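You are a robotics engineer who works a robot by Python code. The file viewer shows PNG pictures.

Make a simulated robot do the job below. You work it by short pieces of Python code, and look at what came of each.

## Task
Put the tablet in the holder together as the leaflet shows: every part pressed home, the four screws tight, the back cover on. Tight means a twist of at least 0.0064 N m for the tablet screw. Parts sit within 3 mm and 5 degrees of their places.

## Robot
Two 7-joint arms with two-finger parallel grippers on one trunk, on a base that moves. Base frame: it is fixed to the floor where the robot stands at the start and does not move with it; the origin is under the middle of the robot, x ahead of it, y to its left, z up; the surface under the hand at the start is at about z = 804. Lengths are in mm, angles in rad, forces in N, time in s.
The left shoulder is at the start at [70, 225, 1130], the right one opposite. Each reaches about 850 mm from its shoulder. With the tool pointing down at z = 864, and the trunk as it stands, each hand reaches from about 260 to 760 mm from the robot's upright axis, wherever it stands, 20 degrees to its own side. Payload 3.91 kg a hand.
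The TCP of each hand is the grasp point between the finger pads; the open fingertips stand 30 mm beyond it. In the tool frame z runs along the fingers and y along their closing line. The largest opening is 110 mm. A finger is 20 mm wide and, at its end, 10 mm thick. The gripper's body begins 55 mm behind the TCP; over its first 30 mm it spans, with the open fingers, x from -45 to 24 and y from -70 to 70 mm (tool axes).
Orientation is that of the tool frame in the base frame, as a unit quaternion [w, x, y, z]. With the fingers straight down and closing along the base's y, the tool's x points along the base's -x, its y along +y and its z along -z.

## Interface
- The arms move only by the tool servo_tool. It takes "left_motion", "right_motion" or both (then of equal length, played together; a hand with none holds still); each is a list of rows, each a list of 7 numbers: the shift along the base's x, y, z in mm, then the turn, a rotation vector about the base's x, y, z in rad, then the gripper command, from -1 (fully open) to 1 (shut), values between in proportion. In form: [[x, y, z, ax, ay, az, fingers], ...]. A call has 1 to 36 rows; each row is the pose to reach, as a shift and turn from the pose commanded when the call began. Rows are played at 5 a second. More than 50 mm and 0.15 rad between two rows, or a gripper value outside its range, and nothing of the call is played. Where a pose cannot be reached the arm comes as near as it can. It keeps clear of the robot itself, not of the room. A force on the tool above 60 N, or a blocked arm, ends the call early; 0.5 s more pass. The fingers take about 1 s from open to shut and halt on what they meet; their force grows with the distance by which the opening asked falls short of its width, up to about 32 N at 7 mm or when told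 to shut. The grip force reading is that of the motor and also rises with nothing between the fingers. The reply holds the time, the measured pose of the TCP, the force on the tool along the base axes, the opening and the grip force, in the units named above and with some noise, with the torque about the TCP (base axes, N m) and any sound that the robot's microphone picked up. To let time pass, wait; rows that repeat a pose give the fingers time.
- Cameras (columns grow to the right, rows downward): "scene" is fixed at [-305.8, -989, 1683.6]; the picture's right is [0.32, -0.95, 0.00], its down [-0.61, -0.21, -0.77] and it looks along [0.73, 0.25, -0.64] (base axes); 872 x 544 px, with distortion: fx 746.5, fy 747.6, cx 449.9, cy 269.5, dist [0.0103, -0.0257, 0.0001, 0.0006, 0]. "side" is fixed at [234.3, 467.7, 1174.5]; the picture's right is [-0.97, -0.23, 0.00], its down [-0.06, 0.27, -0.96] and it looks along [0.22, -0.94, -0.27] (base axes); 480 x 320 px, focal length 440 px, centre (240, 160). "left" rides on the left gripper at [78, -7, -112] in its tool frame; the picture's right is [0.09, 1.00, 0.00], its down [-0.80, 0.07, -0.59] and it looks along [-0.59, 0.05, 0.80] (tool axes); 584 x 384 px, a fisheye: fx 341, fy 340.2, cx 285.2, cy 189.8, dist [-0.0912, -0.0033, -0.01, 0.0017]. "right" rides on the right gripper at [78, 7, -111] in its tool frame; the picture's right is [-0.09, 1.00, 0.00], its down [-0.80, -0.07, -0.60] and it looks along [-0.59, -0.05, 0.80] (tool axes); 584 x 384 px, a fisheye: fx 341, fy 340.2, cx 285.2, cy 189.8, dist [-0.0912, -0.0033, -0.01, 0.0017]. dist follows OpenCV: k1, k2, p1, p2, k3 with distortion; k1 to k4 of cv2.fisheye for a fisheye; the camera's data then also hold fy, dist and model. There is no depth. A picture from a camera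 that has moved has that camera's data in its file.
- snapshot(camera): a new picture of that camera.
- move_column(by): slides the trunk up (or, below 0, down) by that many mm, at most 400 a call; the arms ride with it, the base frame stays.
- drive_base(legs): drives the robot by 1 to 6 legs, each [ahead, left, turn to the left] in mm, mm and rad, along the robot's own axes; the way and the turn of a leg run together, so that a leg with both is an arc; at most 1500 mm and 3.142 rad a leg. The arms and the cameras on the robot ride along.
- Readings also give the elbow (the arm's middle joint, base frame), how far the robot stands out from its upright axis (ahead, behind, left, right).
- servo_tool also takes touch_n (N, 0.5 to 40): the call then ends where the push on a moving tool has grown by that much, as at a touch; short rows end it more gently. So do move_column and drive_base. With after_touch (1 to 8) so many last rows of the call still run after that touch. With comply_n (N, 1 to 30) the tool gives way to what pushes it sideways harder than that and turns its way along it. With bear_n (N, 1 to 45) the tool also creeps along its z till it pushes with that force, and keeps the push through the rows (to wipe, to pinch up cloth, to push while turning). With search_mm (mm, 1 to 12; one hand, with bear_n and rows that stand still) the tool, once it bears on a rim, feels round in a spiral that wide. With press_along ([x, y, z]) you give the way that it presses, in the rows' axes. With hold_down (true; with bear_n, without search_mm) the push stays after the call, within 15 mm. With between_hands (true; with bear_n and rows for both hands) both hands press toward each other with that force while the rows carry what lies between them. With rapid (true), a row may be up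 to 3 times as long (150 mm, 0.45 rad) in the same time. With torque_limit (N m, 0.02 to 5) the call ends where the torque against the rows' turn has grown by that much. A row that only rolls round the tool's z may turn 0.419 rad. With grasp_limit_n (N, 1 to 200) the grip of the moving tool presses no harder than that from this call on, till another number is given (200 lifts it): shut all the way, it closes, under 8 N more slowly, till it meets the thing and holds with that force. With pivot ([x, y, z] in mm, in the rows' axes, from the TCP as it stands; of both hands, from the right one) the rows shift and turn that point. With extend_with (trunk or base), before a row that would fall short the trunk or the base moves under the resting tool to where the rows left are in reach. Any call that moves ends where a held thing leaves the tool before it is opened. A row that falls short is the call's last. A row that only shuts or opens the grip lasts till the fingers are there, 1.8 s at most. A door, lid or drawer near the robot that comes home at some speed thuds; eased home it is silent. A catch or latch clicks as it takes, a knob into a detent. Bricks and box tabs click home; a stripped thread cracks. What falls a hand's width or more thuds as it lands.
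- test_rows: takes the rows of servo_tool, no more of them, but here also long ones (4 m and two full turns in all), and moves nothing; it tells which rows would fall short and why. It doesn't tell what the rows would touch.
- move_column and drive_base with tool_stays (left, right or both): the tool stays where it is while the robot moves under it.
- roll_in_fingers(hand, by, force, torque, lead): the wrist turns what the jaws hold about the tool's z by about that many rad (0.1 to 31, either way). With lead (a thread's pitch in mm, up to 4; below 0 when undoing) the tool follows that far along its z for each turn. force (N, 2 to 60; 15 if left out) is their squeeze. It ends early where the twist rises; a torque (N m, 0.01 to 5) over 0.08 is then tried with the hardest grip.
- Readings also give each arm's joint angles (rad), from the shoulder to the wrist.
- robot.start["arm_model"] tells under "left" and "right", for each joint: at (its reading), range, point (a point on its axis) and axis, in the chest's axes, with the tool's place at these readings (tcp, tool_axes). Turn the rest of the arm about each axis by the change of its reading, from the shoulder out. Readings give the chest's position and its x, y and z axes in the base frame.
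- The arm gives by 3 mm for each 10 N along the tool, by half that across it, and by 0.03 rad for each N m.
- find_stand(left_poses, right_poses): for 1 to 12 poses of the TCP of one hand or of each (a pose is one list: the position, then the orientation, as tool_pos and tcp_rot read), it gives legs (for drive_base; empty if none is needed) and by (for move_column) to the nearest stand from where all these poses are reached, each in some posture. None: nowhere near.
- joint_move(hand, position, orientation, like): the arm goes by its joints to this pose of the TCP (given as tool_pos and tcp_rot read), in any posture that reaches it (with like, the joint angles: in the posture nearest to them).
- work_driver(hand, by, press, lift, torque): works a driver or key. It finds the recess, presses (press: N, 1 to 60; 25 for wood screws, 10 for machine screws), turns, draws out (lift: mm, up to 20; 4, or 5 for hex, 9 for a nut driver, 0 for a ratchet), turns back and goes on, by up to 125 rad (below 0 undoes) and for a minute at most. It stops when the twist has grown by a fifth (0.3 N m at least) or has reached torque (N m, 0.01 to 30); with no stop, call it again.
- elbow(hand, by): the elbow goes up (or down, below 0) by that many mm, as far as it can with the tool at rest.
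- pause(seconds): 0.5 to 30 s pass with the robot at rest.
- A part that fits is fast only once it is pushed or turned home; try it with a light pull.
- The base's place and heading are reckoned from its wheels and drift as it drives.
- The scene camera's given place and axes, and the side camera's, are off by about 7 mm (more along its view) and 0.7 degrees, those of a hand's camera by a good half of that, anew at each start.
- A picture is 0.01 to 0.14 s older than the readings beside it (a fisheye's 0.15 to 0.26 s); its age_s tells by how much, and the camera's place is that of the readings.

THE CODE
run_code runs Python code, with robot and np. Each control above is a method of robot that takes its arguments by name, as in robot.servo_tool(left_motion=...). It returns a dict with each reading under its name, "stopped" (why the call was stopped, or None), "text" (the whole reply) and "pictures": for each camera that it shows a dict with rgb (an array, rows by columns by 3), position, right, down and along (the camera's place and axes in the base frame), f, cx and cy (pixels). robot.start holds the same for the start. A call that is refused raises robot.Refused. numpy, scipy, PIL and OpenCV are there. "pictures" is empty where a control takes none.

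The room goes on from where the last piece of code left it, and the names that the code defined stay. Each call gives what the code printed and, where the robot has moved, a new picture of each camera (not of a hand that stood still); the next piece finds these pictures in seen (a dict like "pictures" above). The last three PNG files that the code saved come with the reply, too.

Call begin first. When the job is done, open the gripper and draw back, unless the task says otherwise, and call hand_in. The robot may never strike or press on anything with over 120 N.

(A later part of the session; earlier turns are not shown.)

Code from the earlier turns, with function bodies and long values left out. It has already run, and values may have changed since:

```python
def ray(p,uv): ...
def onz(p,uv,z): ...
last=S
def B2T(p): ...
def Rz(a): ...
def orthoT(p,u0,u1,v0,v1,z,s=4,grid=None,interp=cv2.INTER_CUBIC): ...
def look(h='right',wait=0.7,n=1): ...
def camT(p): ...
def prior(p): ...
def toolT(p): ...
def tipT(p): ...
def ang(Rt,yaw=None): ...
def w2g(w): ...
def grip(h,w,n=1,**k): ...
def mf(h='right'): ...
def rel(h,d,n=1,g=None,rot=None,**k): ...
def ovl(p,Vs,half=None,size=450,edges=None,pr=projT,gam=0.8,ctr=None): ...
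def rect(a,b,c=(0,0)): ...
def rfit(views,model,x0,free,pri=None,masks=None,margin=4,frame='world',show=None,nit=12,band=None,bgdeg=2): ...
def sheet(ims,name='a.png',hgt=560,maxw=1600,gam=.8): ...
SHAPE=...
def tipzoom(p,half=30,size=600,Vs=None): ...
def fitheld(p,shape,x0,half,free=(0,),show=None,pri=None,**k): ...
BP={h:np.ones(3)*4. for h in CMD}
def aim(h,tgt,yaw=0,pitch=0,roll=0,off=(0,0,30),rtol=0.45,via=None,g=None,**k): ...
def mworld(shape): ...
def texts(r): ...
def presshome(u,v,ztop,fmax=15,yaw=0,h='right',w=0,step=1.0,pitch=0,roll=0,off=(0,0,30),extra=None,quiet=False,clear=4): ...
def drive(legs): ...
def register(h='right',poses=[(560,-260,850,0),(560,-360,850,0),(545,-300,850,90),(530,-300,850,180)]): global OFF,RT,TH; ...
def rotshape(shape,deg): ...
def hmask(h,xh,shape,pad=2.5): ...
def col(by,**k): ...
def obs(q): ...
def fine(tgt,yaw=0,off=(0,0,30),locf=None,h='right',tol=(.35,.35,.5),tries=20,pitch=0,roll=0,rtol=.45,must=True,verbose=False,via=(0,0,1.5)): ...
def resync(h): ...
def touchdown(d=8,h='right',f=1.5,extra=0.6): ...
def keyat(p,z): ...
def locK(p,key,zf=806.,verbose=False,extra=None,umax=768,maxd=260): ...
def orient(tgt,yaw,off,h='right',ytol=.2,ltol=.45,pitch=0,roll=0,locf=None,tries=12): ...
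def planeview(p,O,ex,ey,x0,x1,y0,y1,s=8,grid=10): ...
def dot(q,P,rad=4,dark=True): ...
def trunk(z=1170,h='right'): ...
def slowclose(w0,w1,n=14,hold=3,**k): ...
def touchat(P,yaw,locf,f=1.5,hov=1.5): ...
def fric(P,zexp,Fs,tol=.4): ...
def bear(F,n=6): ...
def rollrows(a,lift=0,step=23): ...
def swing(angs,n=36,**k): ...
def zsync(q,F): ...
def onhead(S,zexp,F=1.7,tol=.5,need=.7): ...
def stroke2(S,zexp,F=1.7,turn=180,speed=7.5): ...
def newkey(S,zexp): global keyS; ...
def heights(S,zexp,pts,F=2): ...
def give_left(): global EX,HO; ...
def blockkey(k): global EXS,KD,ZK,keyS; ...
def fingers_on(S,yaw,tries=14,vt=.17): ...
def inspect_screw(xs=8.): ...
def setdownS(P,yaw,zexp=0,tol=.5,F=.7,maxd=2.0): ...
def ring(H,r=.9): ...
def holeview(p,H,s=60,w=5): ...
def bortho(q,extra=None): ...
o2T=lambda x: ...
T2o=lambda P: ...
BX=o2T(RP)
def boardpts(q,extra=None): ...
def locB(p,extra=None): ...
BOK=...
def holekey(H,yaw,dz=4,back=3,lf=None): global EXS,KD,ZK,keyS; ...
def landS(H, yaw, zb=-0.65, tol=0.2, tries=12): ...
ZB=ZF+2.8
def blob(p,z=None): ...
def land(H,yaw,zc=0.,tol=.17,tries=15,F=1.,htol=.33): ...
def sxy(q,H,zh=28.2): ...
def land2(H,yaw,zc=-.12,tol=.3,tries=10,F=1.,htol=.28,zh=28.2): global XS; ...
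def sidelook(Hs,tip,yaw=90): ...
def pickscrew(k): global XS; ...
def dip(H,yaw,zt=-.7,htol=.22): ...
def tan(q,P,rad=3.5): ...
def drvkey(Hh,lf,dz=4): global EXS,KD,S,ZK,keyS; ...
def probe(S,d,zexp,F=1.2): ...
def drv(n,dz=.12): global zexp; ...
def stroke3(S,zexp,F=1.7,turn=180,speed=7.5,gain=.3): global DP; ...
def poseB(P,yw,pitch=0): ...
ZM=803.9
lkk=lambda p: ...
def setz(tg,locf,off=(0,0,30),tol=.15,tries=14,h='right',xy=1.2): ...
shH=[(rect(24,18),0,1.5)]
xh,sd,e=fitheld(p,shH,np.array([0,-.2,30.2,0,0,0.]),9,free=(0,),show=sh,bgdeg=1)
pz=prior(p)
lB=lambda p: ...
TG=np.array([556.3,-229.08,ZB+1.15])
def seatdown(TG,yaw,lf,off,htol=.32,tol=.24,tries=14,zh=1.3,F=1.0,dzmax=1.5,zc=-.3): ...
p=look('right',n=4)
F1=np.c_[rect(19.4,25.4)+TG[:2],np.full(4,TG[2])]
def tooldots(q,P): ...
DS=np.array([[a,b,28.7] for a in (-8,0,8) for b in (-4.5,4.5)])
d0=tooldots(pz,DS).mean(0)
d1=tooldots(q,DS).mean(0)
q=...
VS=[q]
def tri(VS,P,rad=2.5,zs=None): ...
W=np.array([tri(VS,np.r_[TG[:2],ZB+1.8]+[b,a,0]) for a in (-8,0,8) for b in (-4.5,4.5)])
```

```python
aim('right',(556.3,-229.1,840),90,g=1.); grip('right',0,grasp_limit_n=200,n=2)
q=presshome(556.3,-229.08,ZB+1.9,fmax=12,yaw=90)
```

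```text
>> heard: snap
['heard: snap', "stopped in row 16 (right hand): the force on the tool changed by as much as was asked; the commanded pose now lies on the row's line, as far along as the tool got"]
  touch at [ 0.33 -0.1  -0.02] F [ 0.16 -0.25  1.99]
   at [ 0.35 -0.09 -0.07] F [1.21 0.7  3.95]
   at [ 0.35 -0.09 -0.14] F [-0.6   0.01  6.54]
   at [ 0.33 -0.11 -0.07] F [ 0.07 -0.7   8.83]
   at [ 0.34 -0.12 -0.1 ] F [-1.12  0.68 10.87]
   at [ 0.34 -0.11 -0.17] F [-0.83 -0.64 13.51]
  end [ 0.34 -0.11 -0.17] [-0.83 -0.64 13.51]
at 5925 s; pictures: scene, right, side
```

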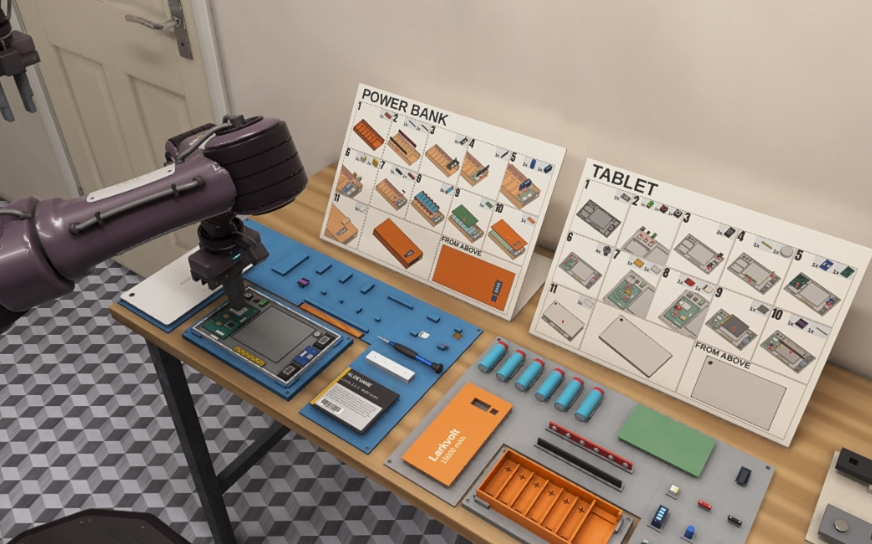

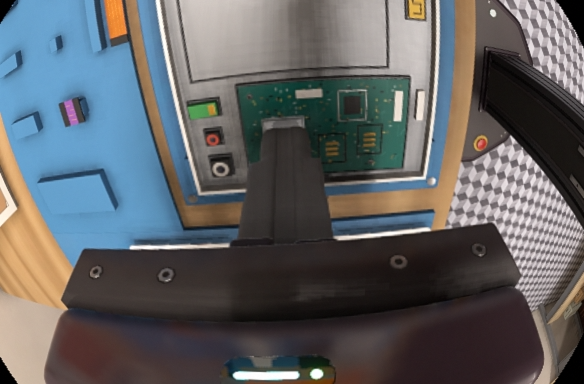

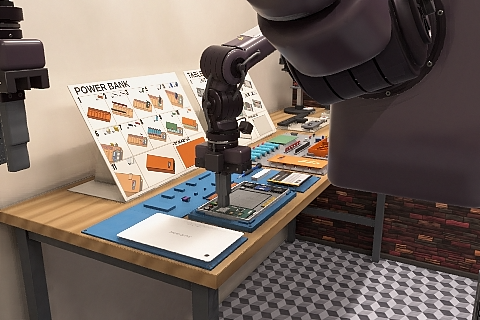

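```python
def kill(c,a,b,pad=2.):
    global BOK
    BOK=BOK&~((np.abs(BX[:,0]-c[0])<a/2+pad)&(np.abs(BX[:,1]-c[1])<b/2+pad)); print(BOK.sum())
print(BOK.sum()); kill(TG,19.4,25.4)
aim('right',(560,-260,900),90,g=w2g(60)); trunk(1165); resync('left'); cv=B2T(last['chest position'])[1]; aim('left',(540,cv+330,1030),-90,0)
drive([[0,-185,0]]); print(B2T(last['chest position']))
register(poses=[(545,-300,850,90),(550,-300,850,180),(555,-270,850,30),(560,-330,850,120)])
aim('right',(640,-480,870),30); VO=[]
for P,yw in [((722,-552,825),0),((700,-520,825),0),((712,-552,825),90),((697,-505,825),90)]:
    aim('right',P,yw); VO.append(obs(prior(look('right',n=5))))
sheet([orthoT(VO[0],680,745,-580,-535,804.5,s=10,grid=10),orthoT(VO[2],680,745,-580,-535,804.5,s=10,grid=10),orthoT(VO[1],675,720,-530,-480,804.5,s=14,grid=10)],hgt=650,gam=.9,maxw=1700)
```

```text
103
89
None [49.1, -295.1, -0.259]
[ 131.72 -271.4  1169.15]
[ 0.71 -0.22 -0.12] [ 0.09  0.15 -0.08] 72 0.07
[ 0.51 -0.14 -0.53] [ 0.04  0.12 -0.19] 147 0.08
[-0.38 -0.43 -0.2 ] [-0.01  0.07 -0.13] 118 0.04
[ 0.17 -0.32  0.21] [ 0.01 -0.03 -0.08] 86 0.05
TH -0.25886423036853484 OFF [ 5.51  1.53 -0.42]
at 5961 s; pictures: scene, right, left, side, a.png
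```

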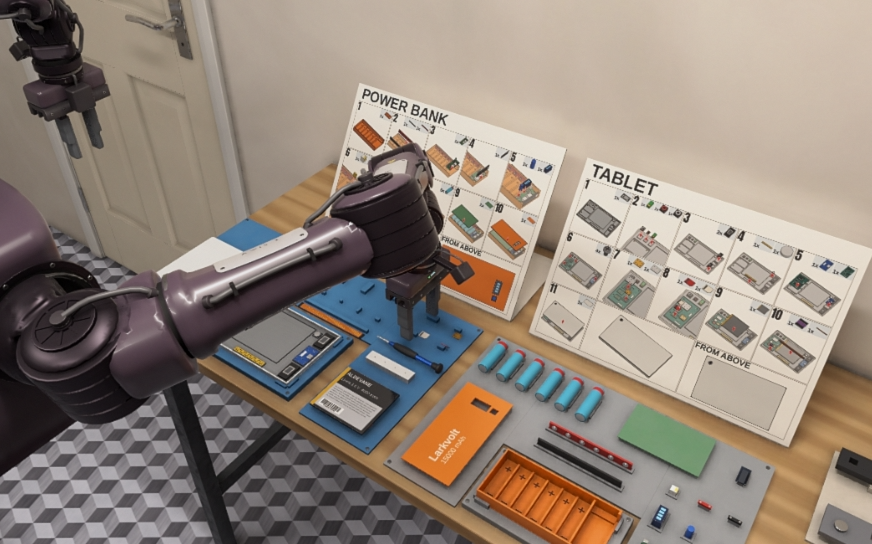

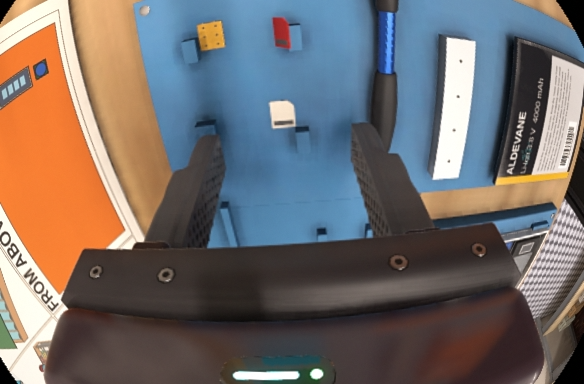

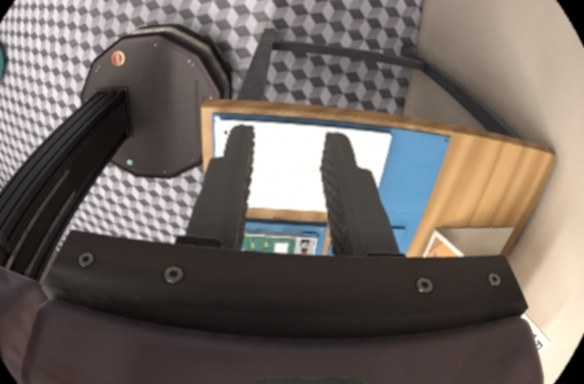

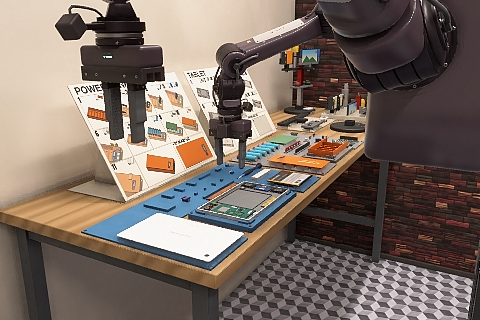

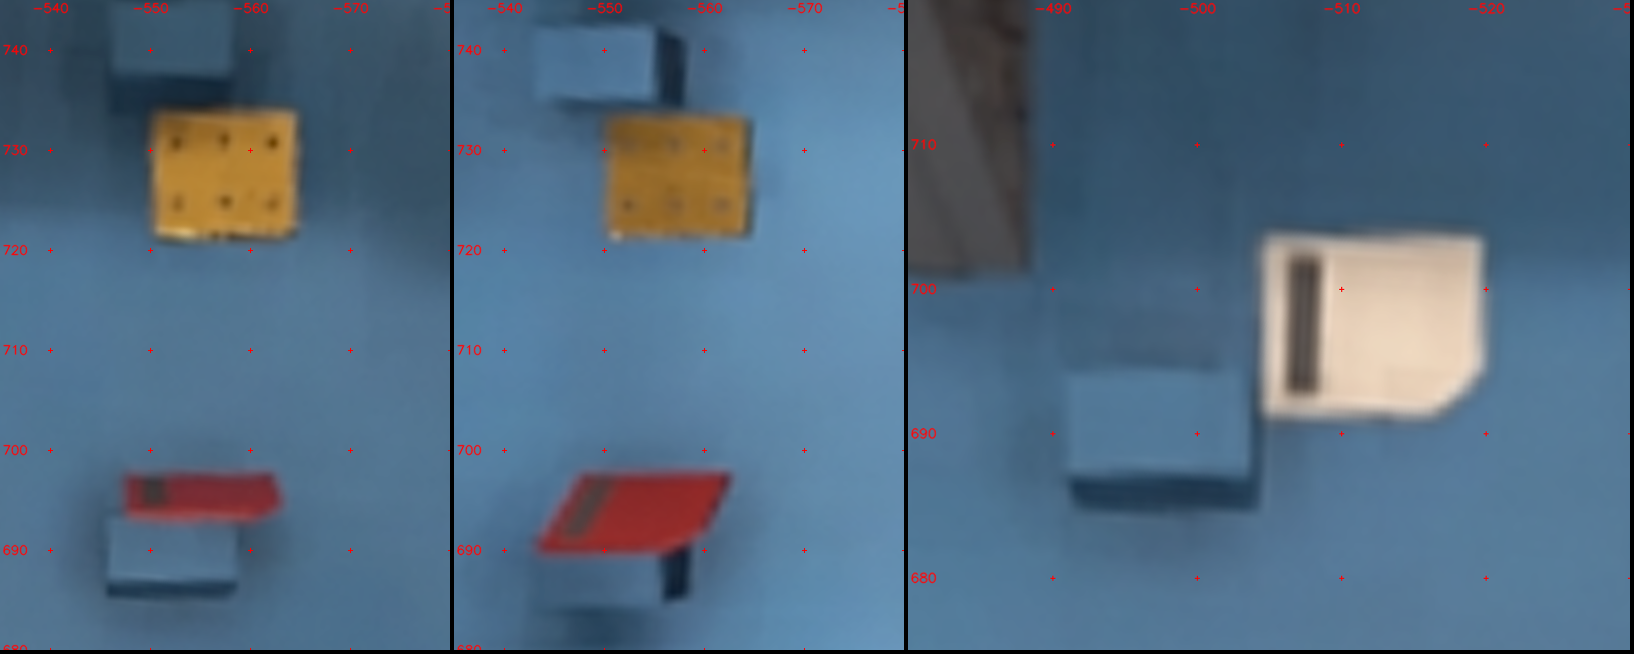

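```python
SHAPE['shO']=[(rect(12,14),0,1.8)]
RIS=[(np.c_[rect(7.5,12.4,(737.6,-552)),np.full(4,ZM)],np.c_[rect(7.5,12.4,(737.6,-552)),np.full(4,ZM+6.6)])]
DO=np.array([[a,b,1.8] for a in (-3,3) for b in (-4.67,0,4.67)])
def dotsW(q,x,D,z0=None,rad=2.5):
    R=Rz(np.radians(x[3])); out=[]; src=[]
    for a in D:
        P=R@a+x[:3]; c=dot(q,P,rad=rad)
        if c is not None: out.append(B2T(onz(q,c[None],P[2]))[:2]); src.append(a[:2])
    out=np.array(out); src=np.array(src); a=src-src.mean(0); b=out-out.mean(0)
    th=np.arctan2((a[:,0]*b[:,1]-a[:,1]*b[:,0]).sum(),(a*b).sum()); c=out.mean(0)-Rz(th)[:2,:2]@src.mean(0)
    return np.r_[c,x[2],np.degrees(th),0,0],len(out)
aim('right',(715,-557,830),0,g=w2g(23)); obs(prior(look('right'))); aim('right',(720,-557.5,814),0); p=obs(prior(look('right',n=4)))
x,sd,e=rfit([p],mworld(SHAPE['shO']),[727.5,-557.5,ZM,0,0,0],[0,1,3],pri=2); print(x,sd,e,dotsW(p,x,DO),tipT(p))
aim('right',(x[0]-7,x[1],ZM+4),x[3],step=3,touch_n=2); p=obs(prior(look('right',n=2))); print(tipT(p),mf())
p=touchdown(8); key=keyat(look('right',n=4),ZM)
x,sd,e=rfit([key],mworld(SHAPE['shO']),x,[0,1,3],pri=2); print(x,sd,e,dotsW(key,x,DO),tipT(key)); xO=x
rel('right',(0,0,3),n=2); lkk=lambda p:locK(p,key,zf=805.5,maxd=260); q=obs(lkk(look('right'))); print(tipT(q),q['n'],q['rms'])
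sheet([tipzoom(key,half=50)])
```

```text
[ 726.47 -557.79  803.9     0.31    0.      0.  ] [0.03 0.02 0.26] 12.58574298700802 (array([ 726.93, -557.59,  803.9 ,   -0.68,    0.  ,    0.  ]), 6) [ 719.04 -556.56  813.45]
[ 719.42 -557.81  808.1 ] [-0.23 -0.02 -0.02]
touch: read z 804.37 [ 0.87 -1.09  1.57]
[ 727.67 -558.04  803.9     0.49    0.      0.  ] [0.02 0.02 0.21] 11.27484741237154 (array([ 728.22, -557.91,  803.9 ,   -0.75,    0.  ,    0.  ]), 6) [ 719.21 -558.17  803.9 ]
[ 719.73 -558.6   806.35] 71 0.16592625410335243
at 5974 s; pictures: scene, right, side, a.png
```

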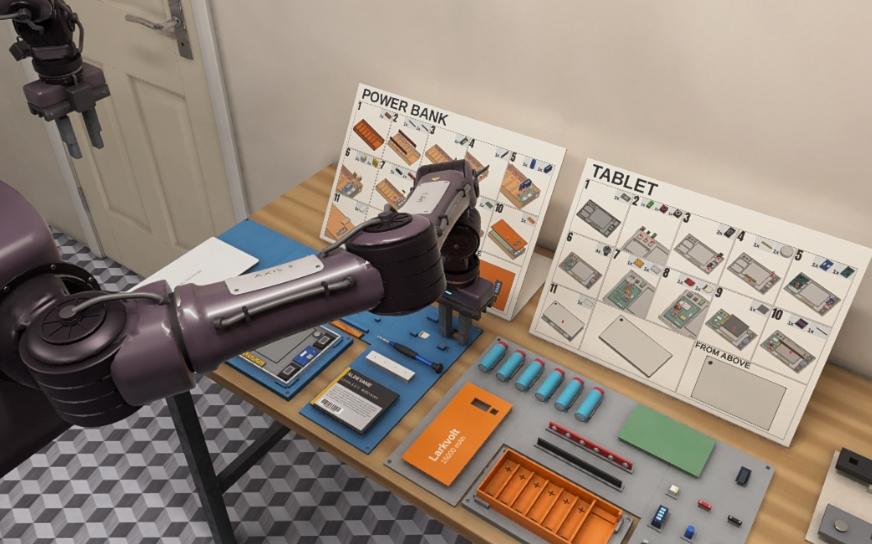

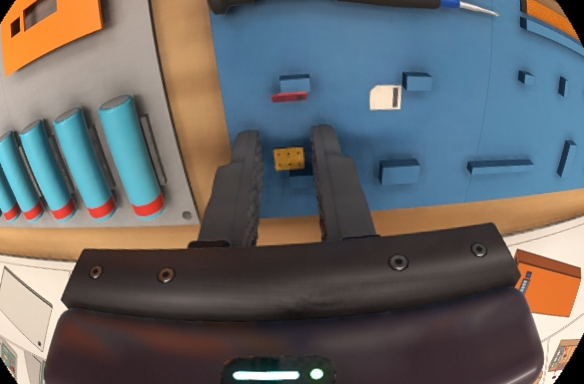

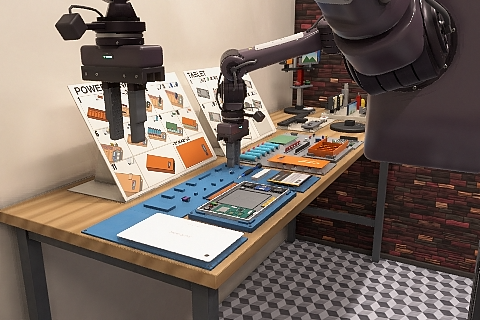

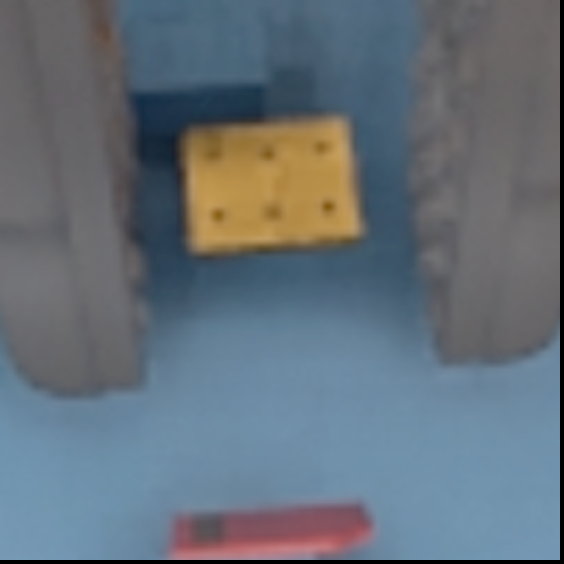

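```python
xO=np.array([728.,-557.95,ZM,-.2,0,0]); yw=xO[3]; tg=np.array([xO[0]-6.0,xO[1],ZM+.6])
grip('right',18.5); obs(lkk(look('right')))
q=fine(tg+[0,0,1.5],yw,locf=lkk,tol=(.5,.4,.7)); q=setz(tg,lkk)
r=slowclose(18,8,n=10,hold=4,grasp_limit_n=12); qg=lkk(look('right',n=3)); print(last['right_grip_width'],last['right_grip_force'],tipT(qg)-tg,mf())
zb=30+tipT(qg)[2]-ZM
rel('right',(-3,0,2),n=4); rel('right',(-4,0,12),n=6); p=look('right',n=5); print(last['right_grip_width'])
shH=[(rect(12,14),0,1.8)]; sh=[]
xh,sd,e=fitheld(p,shH,np.array([-6,-.2,zb,0,0,0.]),7,free=(0,),show=sh,bgdeg=1); print(xh,sd,e)
pz=prior(p); t,R=toolT(pz); DS=np.array([[a+xh[0],b,zb-1.8] for a in (-3,3) for b in (-4.67,0,4.67)]); print(tooldots(pz,DS).T,tooldots(qg,DS).mean(0))
sheet([planeview(pz,t+R@[0,0,xh[2]-1.8],R[:,1],R[:,0],-12,12,-16,8,s=26,grid=2)]+sh,hgt=624)
```

```text
fine 1 [ 0.25 -0.33  0.21] [-0.06  0.13 -0.1 ] n 69 0.18 F [-0.01 -0.16  0.14]
setz 1 [ 0.17  0.2  -0.05] [ 0.04 -0.22 -0.18] 70
13.4 9.9 [ 0.68 -0.4   0.2 ] [-0.08 -0.23 -0.46]
13.4
[-5.5 -0.2 30.8  0.   0.   0. ] [0.03] 10.570120374571296
[[ 0.01 -0.04  0.25 -0.12  0.05  0.52]
 [ 0.54  0.08 -0.21  0.26 -0.06 -0.28]] [-0.07  0.2 ]
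at 5987 s; pictures: scene, right, side, a.png
```

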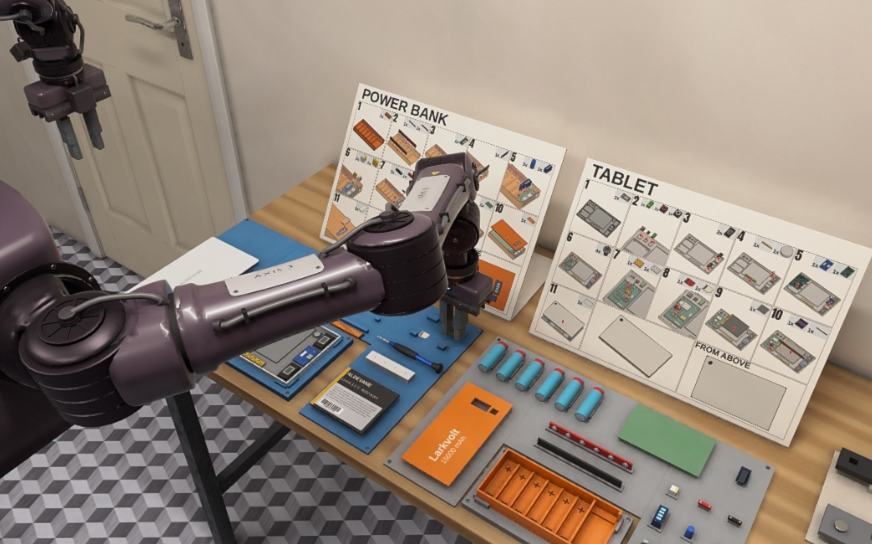

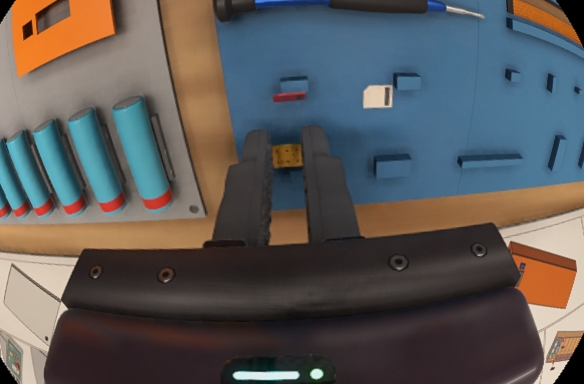

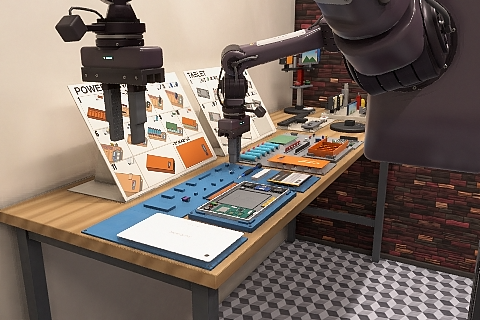

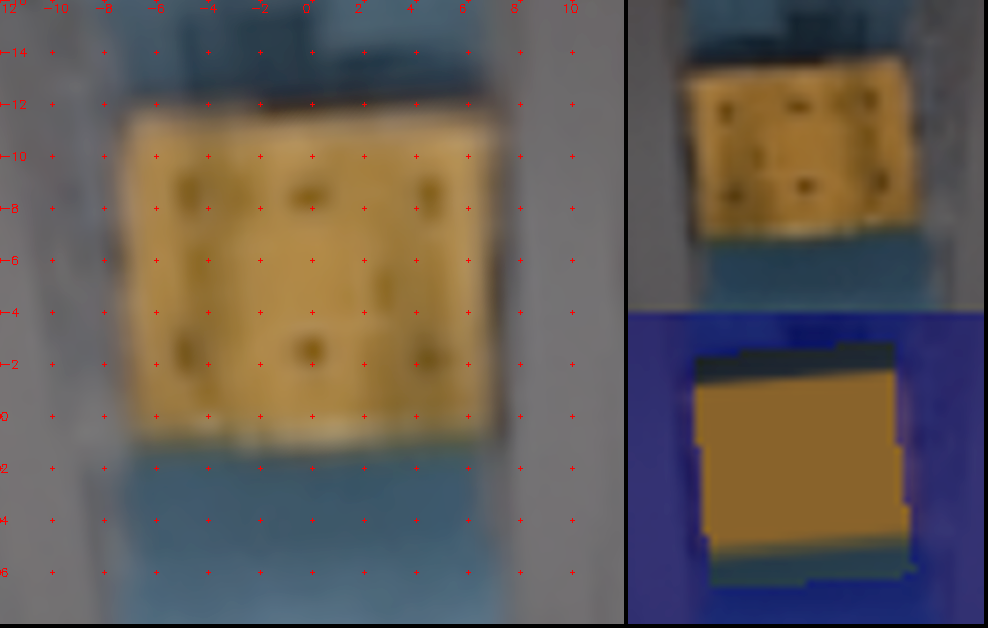

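```python
xh[1]=-.12; EX=hmask('right',xh,shH); lB=lambda p:locB(p,EX)
TG=np.array([523.28,-246.0,ZB+1.03])
aim('right',(690,-520,850),0); aim('right',(560,-300,850),0); trunk(1165)
aim('right',TG+[0,0,14],0,off=xh[:3]); q=obs(lB(look('right'))); print(q['n'],q['nb'])
q=orient(TG+[0,0,4],0,xh[:3],locf=lB); print(q['n'],q['nb'],tooldots(lB(look('right',n=4)),DS).mean(0))
q=seatdown(TG,0,lB,xh[:3],zc=-.6,dzmax=.55,tol=.3)
F2=np.c_[rect(13.4,15.4)+TG[:2],np.full(4,TG[2])]
sheet([tipzoom(q,half=45,Vs=[F2])]); print(tooldots(q,DS).mean(0))
```

```text
Traceback (most recent call last):
  File "code251", line 4, in <module>
    aim('right',TG+[0,0,14],0,off=xh[:3]); q=obs(lB(look('right'))); print(q['n'],q['nb'])
    ~~~^^^^^^^^^^^^^^^^^^^^^^^^^^^^^^^^^^
  File "code42", line 25, in aim
    if 'every row' not in t['text']: raise RuntimeError(t['text'][:400])
                                     ^^^^^^^^^^^^^^^^^^^^^^^^^^^^^^^^^^^
RuntimeError: right hand would fall short: row 1, 2, 3 (row 1: joint 5, 7 at its end (1 is at the shoulder); short by 5.0 mm and 0.0 rad; another posture of the arm reaches the last pose; with extend_with the robot looks for a place from which the rows are in reach)
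at 5991 s; pictures: scene, right, side
```

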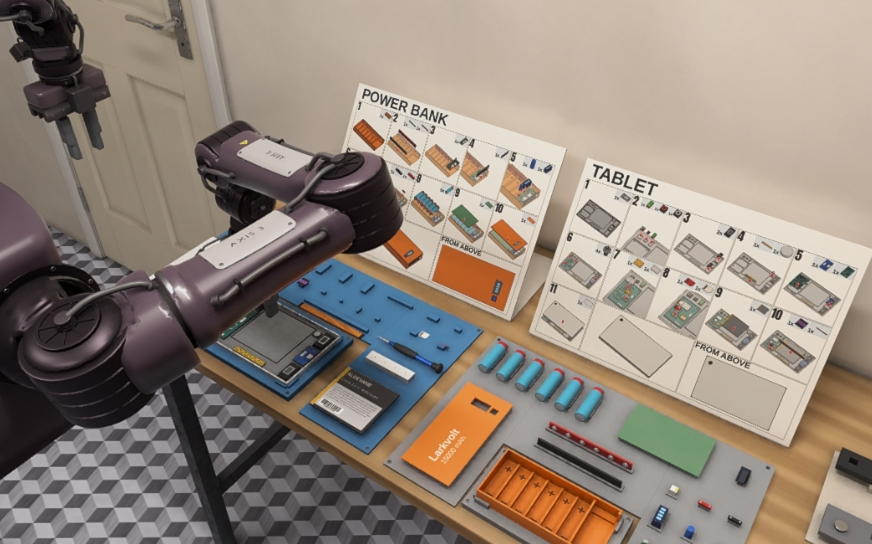

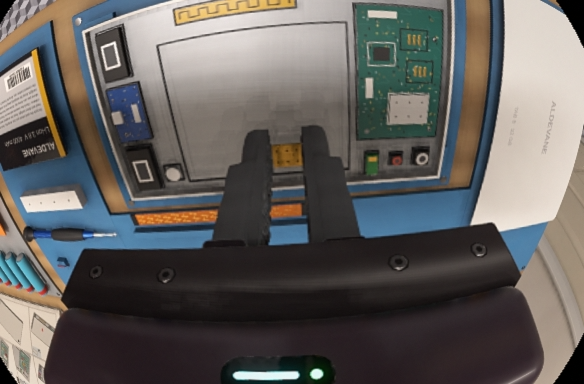

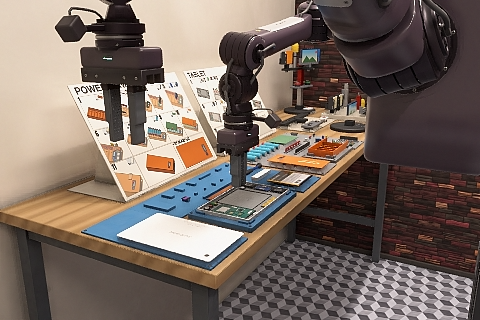

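```python
aim('right',(560,-300,850),90); aim('right',(545,-270,850),180)
aim('right',TG+[0,0,14],180,off=xh[:3]); q=obs(lB(look('right'))); print(q['n'],q['nb'])
q=orient(TG+[0,0,4],180,xh[:3],locf=lB); print(q['n'],q['nb'],tooldots(lB(look('right',n=4)),DS).mean(0))
q=seatdown(TG,180,lB,xh[:3],zc=-.6,dzmax=.55,tol=.3)
F2=np.c_[rect(13.4,15.4)+TG[:2],np.full(4,TG[2])]
sheet([tipzoom(q,half=45,Vs=[F2])]); print(tooldots(q,DS).mean(0))
```

```text
140 37
orient 12 [ 0.17 -0.19  0.31]
133 29 [ 0.16 -0.14]
  down [-0.67 -0.4  -0.82] [180.31   0.01   0.07] [-0.67 -0.67  1.78] 133
  down [ 0.5  0.4 -0.8] [179.82  -0.22  -0.14] [ 0.2  -0.54  1.96] 130
  down [ 0.77  0.12 -0.75] [179.79  -0.19  -0.13] [ 0.24 -0.28  1.28] 130
  down [ 0.   -0.03 -0.44] [179.81  -0.23  -0.14] [-0.24  0.02  0.11] 131
  down [ 0.25 -0.36 -0.78] [179.73  -0.15  -0.07] [0.98 0.28 2.04] 130
  down [-0.55 -0.58 -0.79] [179.77  -0.25  -0.14] [-0.79 -0.83  2.86] 130
  down [-0.24  0.   -0.75] [179.71  -0.2   -0.09] [0.59 0.23 1.19] 130
[-0.11 -0.3 ]
at 6098 s; pictures: scene, right, side, a.png
```

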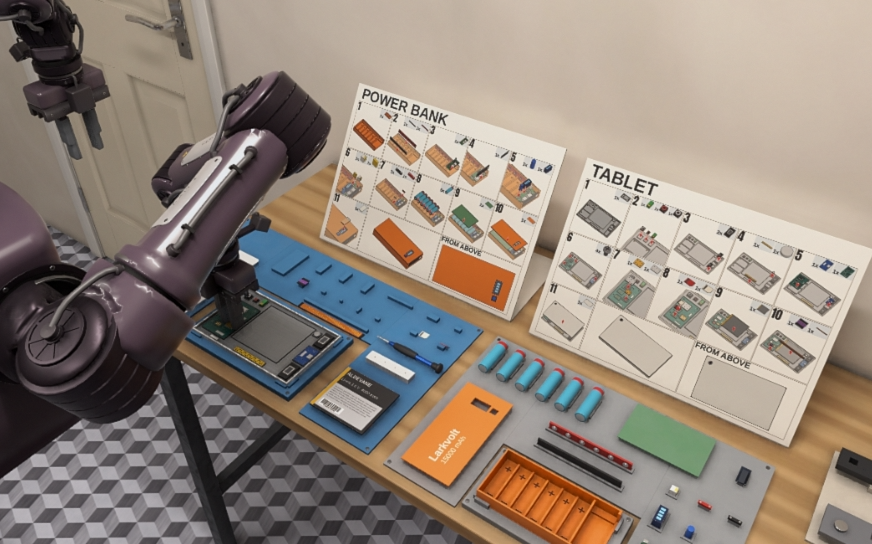

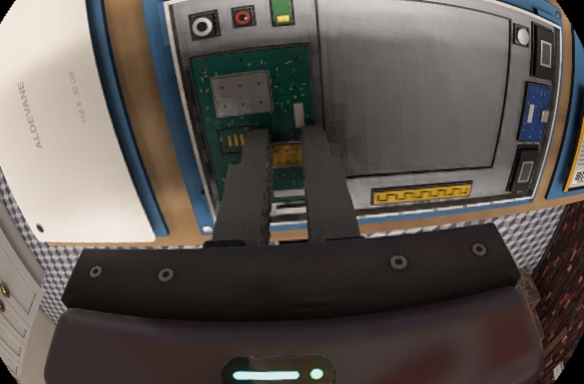

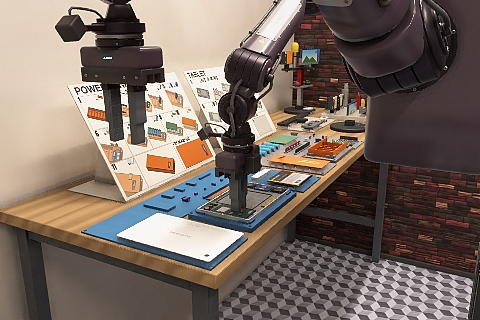

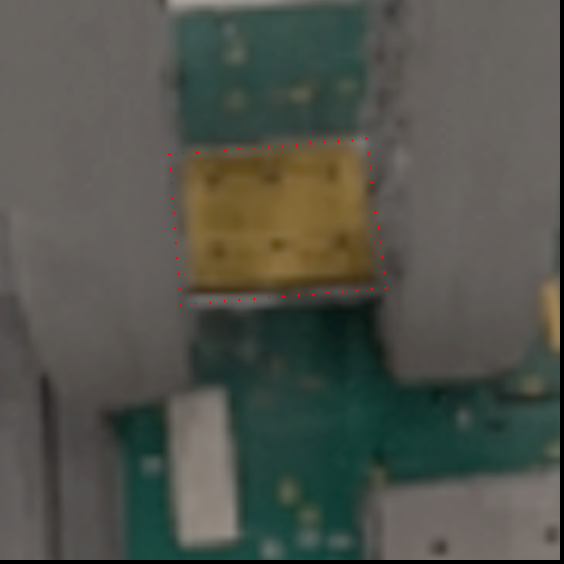

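```python
slowclose(10,18,n=10,hold=3); q=lB(look('right',n=2)); print(last['right_grip_width'],texts(last),mf())
col(6); EX=None; rel('right',(0,0,8),n=2); grip('right',60,grasp_limit_n=200,n=2); VS=[]
for P,yw in [((523,-246,830),180),((523,-246,830),90),((523,-250,830),25)]:
    aim('right',P,yw); VS.append(obs(locB(look('right',n=4))))
W=np.array([tri(VS,np.r_[TG[:2],ZB+1.8]+[a,b,0]) for a in (-3,3) for b in (-4.67,0,4.67)]); print(np.round(W-np.r_[TG[:2],ZB],2).T,np.nanmean(W,0)-np.r_[TG[:2],ZB])
sheet([orthoT(v,513,534,-257,-235,ZB+1.4,s=22,grid=5) for v in VS],hgt=462,maxw=1600)
```

```text
22.9 [] [-0.11 -0.04  0.42]
[[-3.08 -3.04 -3.04  2.93   nan  2.95]
 [-4.36  0.36  5.16 -4.34   nan  4.92]
 [ 2.04  1.93  1.73  1.79   nan  1.88]] [-0.66  0.35  1.88]
at 6114 s; pictures: scene, right, left, side, a.png
```

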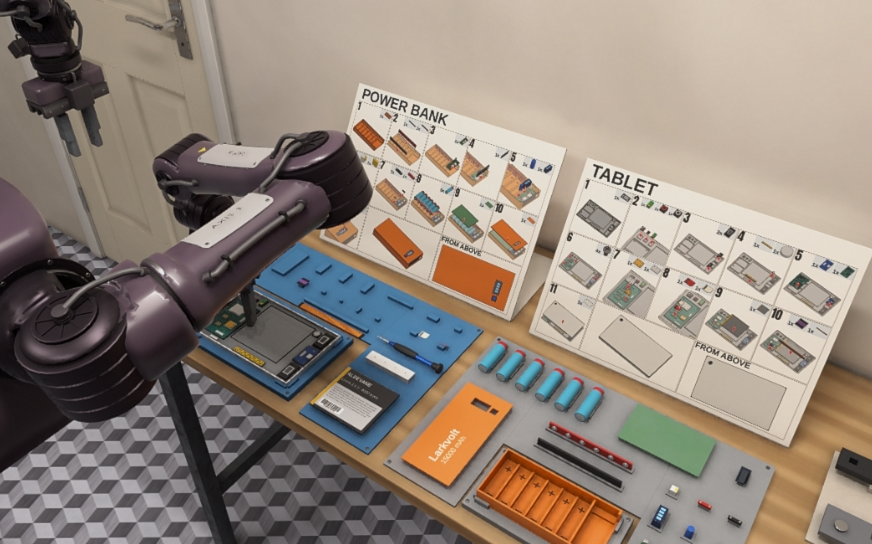

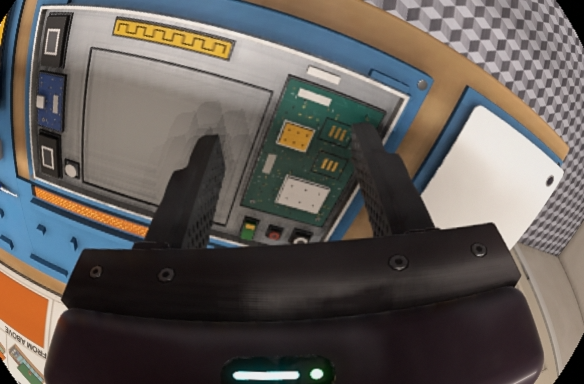

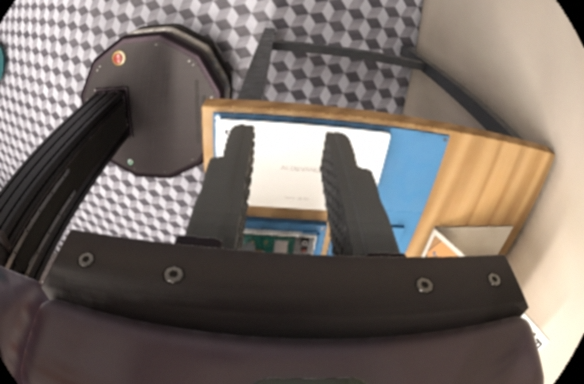

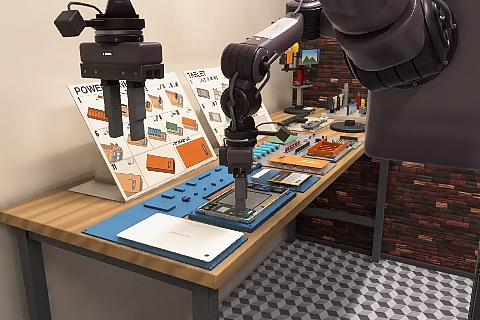

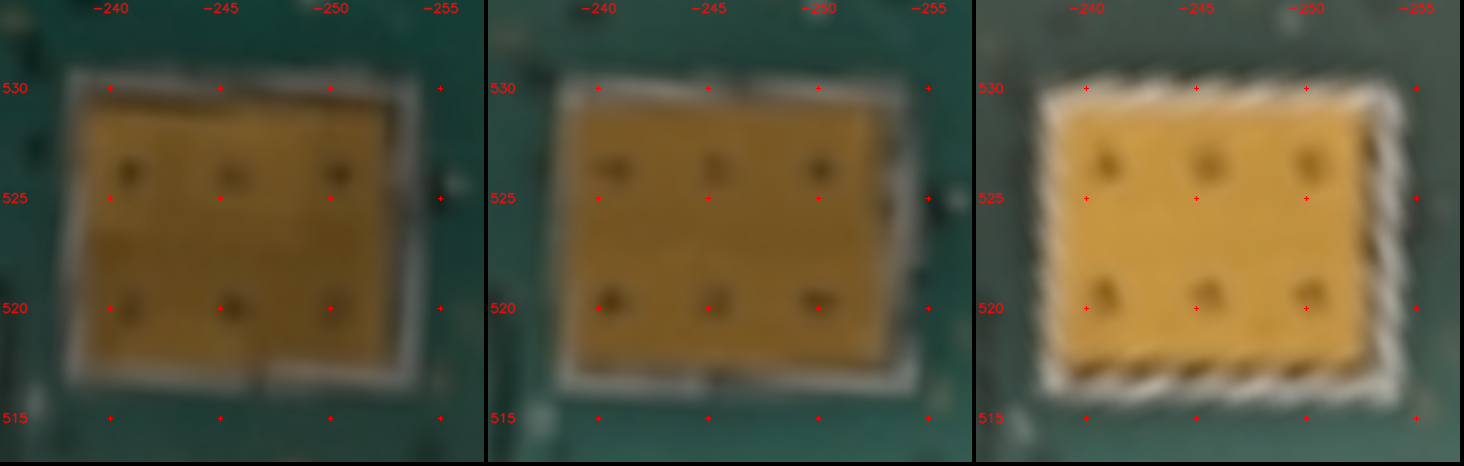

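```python
kill(TG,13.4,15.4)
aim('right',(523.3,-246,840),90,g=1.); grip('right',0,n=2)
q=presshome(523.3,-245.8,ZB+1.9,fmax=9,yaw=90)
```

```text
82
  >> heard: snap
['heard: snap', "stopped in row 15 (right hand): the force on the tool changed by as much as was asked; the commanded pose now lies on the row's line, as far along as the tool got"]
  touch at [-0.3   0.56  0.17] F [1.35 0.19 2.72]
   at [-0.3   0.58  0.14] F [1.95 0.52 4.45]
   at [-0.3   0.57  0.09] F [ 1.4  -0.49  6.67]
   at [-0.29  0.59  0.07] F [-0.56 -0.97  7.43]
   at [-0.28  0.59  0.03] F [-0.96 -1.39  9.63]
  end [-0.28  0.59  0.03] [-0.96 -1.39  9.63]
at 6129 s; pictures: scene, right, side
```

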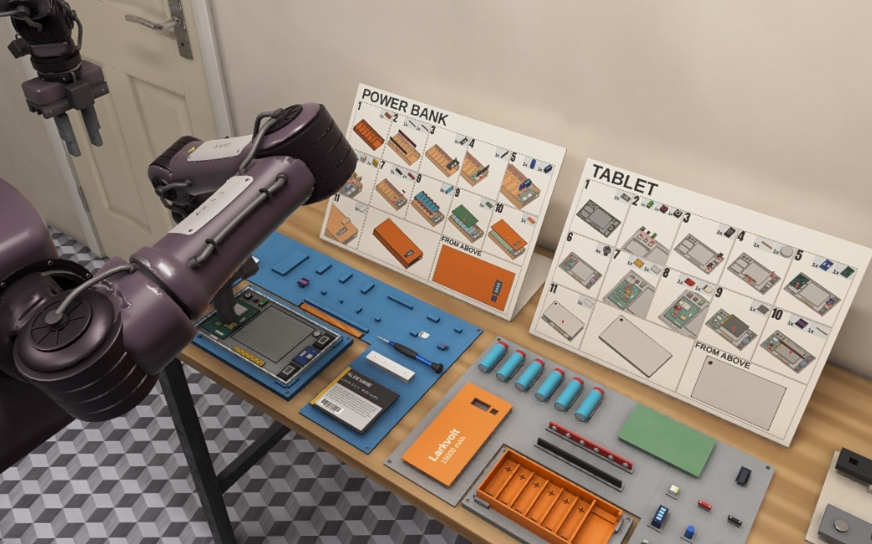

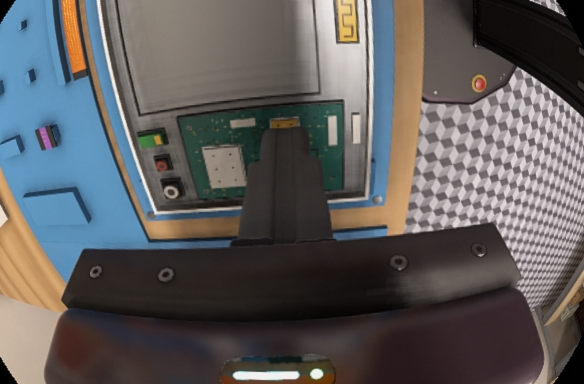

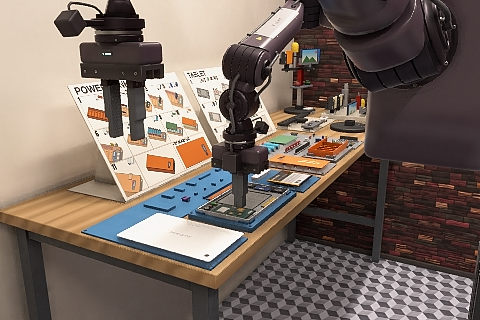

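```python
aim('right',(600,-400,860),90,g=w2g(20)); aim('right',(697.5,-510,835),90); obs(prior(look('right'))); aim('right',(697.5,-514,815),90); p=obs(prior(look('right',n=4)))
def card(a,b,c,h): return [(np.array([[a/2,b/2],[-a/2,b/2],[-a/2,-b/2+c],[-a/2+c,-b/2],[a/2,-b/2]]),0,h)]
SHAPE['sim']=card(12,15,3,.8)+[(rect(9.6,2.3,(0,4.55)),.8,.81)]
sh=[]; x,sd,e=rfit([p],mworld(SHAPE['sim']),[697.5,-512.2,ZM,0,0,0],[0,1,3],pri=2,show=sh); print(x,sd,e,tipT(p)); yw=90+x[3]
aim('right',(x[0],x[1]-5.5,ZM+9),yw); p=obs(prior(look('right',n=2))); x,sd,e=rfit([p],mworld(SHAPE['sim']),x,[0,1,3],pri=2); print(x,tipT(p))
aim('right',(x[0],x[1]-5.5,ZM+4),yw,step=2,touch_n=2); p=obs(prior(look('right',n=2))); print(tipT(p),mf())
p=touchdown(8); key=keyat(look('right',n=4),ZM)
x,sd,e=rfit([key],mworld(SHAPE['sim']),x,[0,1,3],pri=2,show=sh); print(x,sd,e,tipT(key)); xC=x
rel('right',(0,0,3),n=2); lkk=lambda p:locK(p,key,zf=805.5,maxd=260); q=obs(lkk(look('right'))); print(tipT(q),q['n'],q['rms'])
sheet([tipzoom(key,half=50)]+sh)
```

```text
[ 697.8  -511.    803.9     0.45    0.      0.  ] [0.02 0.02 0.21] 12.565493407380323 [ 697.23 -513.33  811.74]
[ 697.84 -511.16  803.9     0.3     0.      0.  ] [ 697.91 -516.93  811.46]
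[ 697.3  -515.97  808.08] [ 0.09 -0.05  0.03]
touch: read z 803.95 [-0.69  0.38  2.14]
[ 698.53 -511.    803.9     0.83    0.      0.  ] [0.01 0.01 0.17] 9.513141821213503 [ 698.31 -517.06  803.9 ]
[ 697.81 -517.55  804.94] 67 0.08373116422599082
at 6147 s; pictures: scene, right, side, a.png
```

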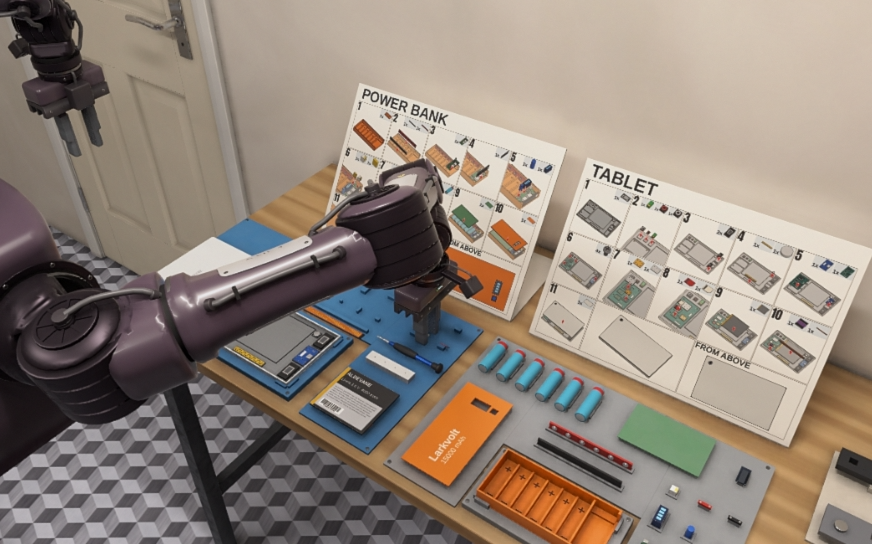

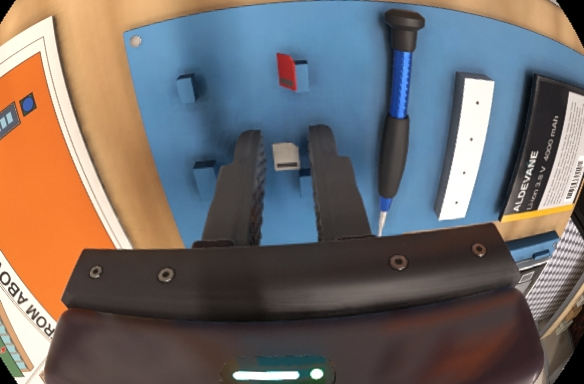

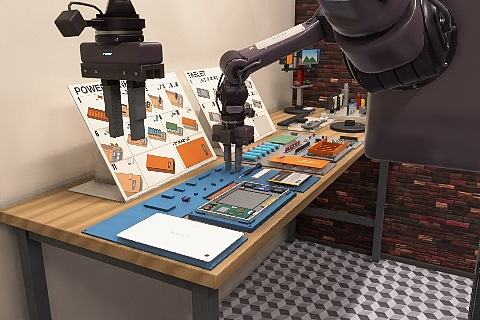

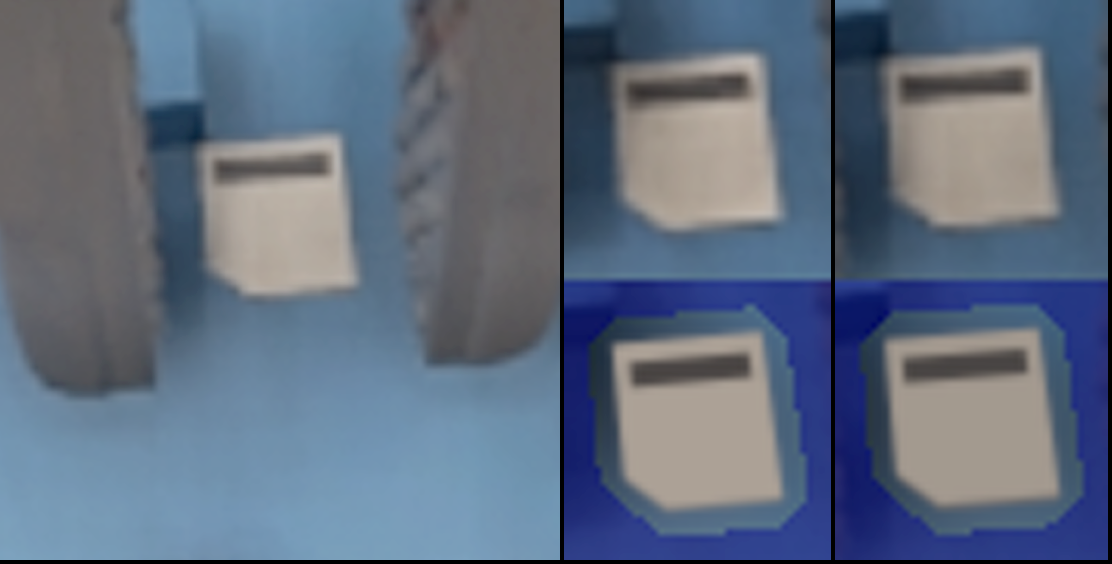

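```python
yw=90+.6; tg=np.array([xC[0],xC[1]-4.5,ZM+.08])
grip('right',16.5); obs(lkk(look('right')))
q=fine(tg+[0,0,1.6],yw,locf=lkk,tol=(.4,.45,.7))
col(-(q['err'][2]+1.6)-.1); q=lkk(look('right',n=2)); print(tipT(q)-tg,mf())
if tipT(q)[2]-tg[2]>.1: col(-.5); q=lkk(look('right',n=2)); print(tipT(q)-tg,mf())
r=slowclose(16,6,n=10,hold=4,grasp_limit_n=10); qg=lkk(look('right',n=3)); print(last['right_grip_width'],last['right_grip_force'],tipT(qg)-tg,mf())
zb=30+max(0,tipT(qg)[2]-ZM)
rel('right',(0,-2,3),n=4); rel('right',(0,-12,10),n=6); p=look('right',n=5); print(last['right_grip_width'])
shH=rotshape(SHAPE['sim'],-90); sh=[]
xh,sd,e=fitheld(p,shH,np.array([-4.5,-.15,zb,0,0,0.]),6,free=(0,),show=sh,bgdeg=1); print(xh,sd,e)
pz=prior(p); t,R=toolT(pz)
sheet([planeview(pz,t+R@[0,0,xh[2]-.8],R[:,1],R[:,0],-12,12,-16,8,s=26,grid=2)]+sh,hgt=624)
```

```text
fine 4 [0.13 0.   0.21] [90.56  0.32 -0.18] n 67 0.14 F [ 0.09  0.43 -0.08]
[ 0.57 -0.14  0.08] [ 0.16 -0.14  0.02]
11.2 13.1 [0.46 0.18 0.11] [ 0.43 -0.52  1.14]
11.2
[-4.68 -0.15 30.19  0.    0.    0.  ] [0.04] 15.638006877439947
at 6164 s; pictures: scene, right, side, a.png
```

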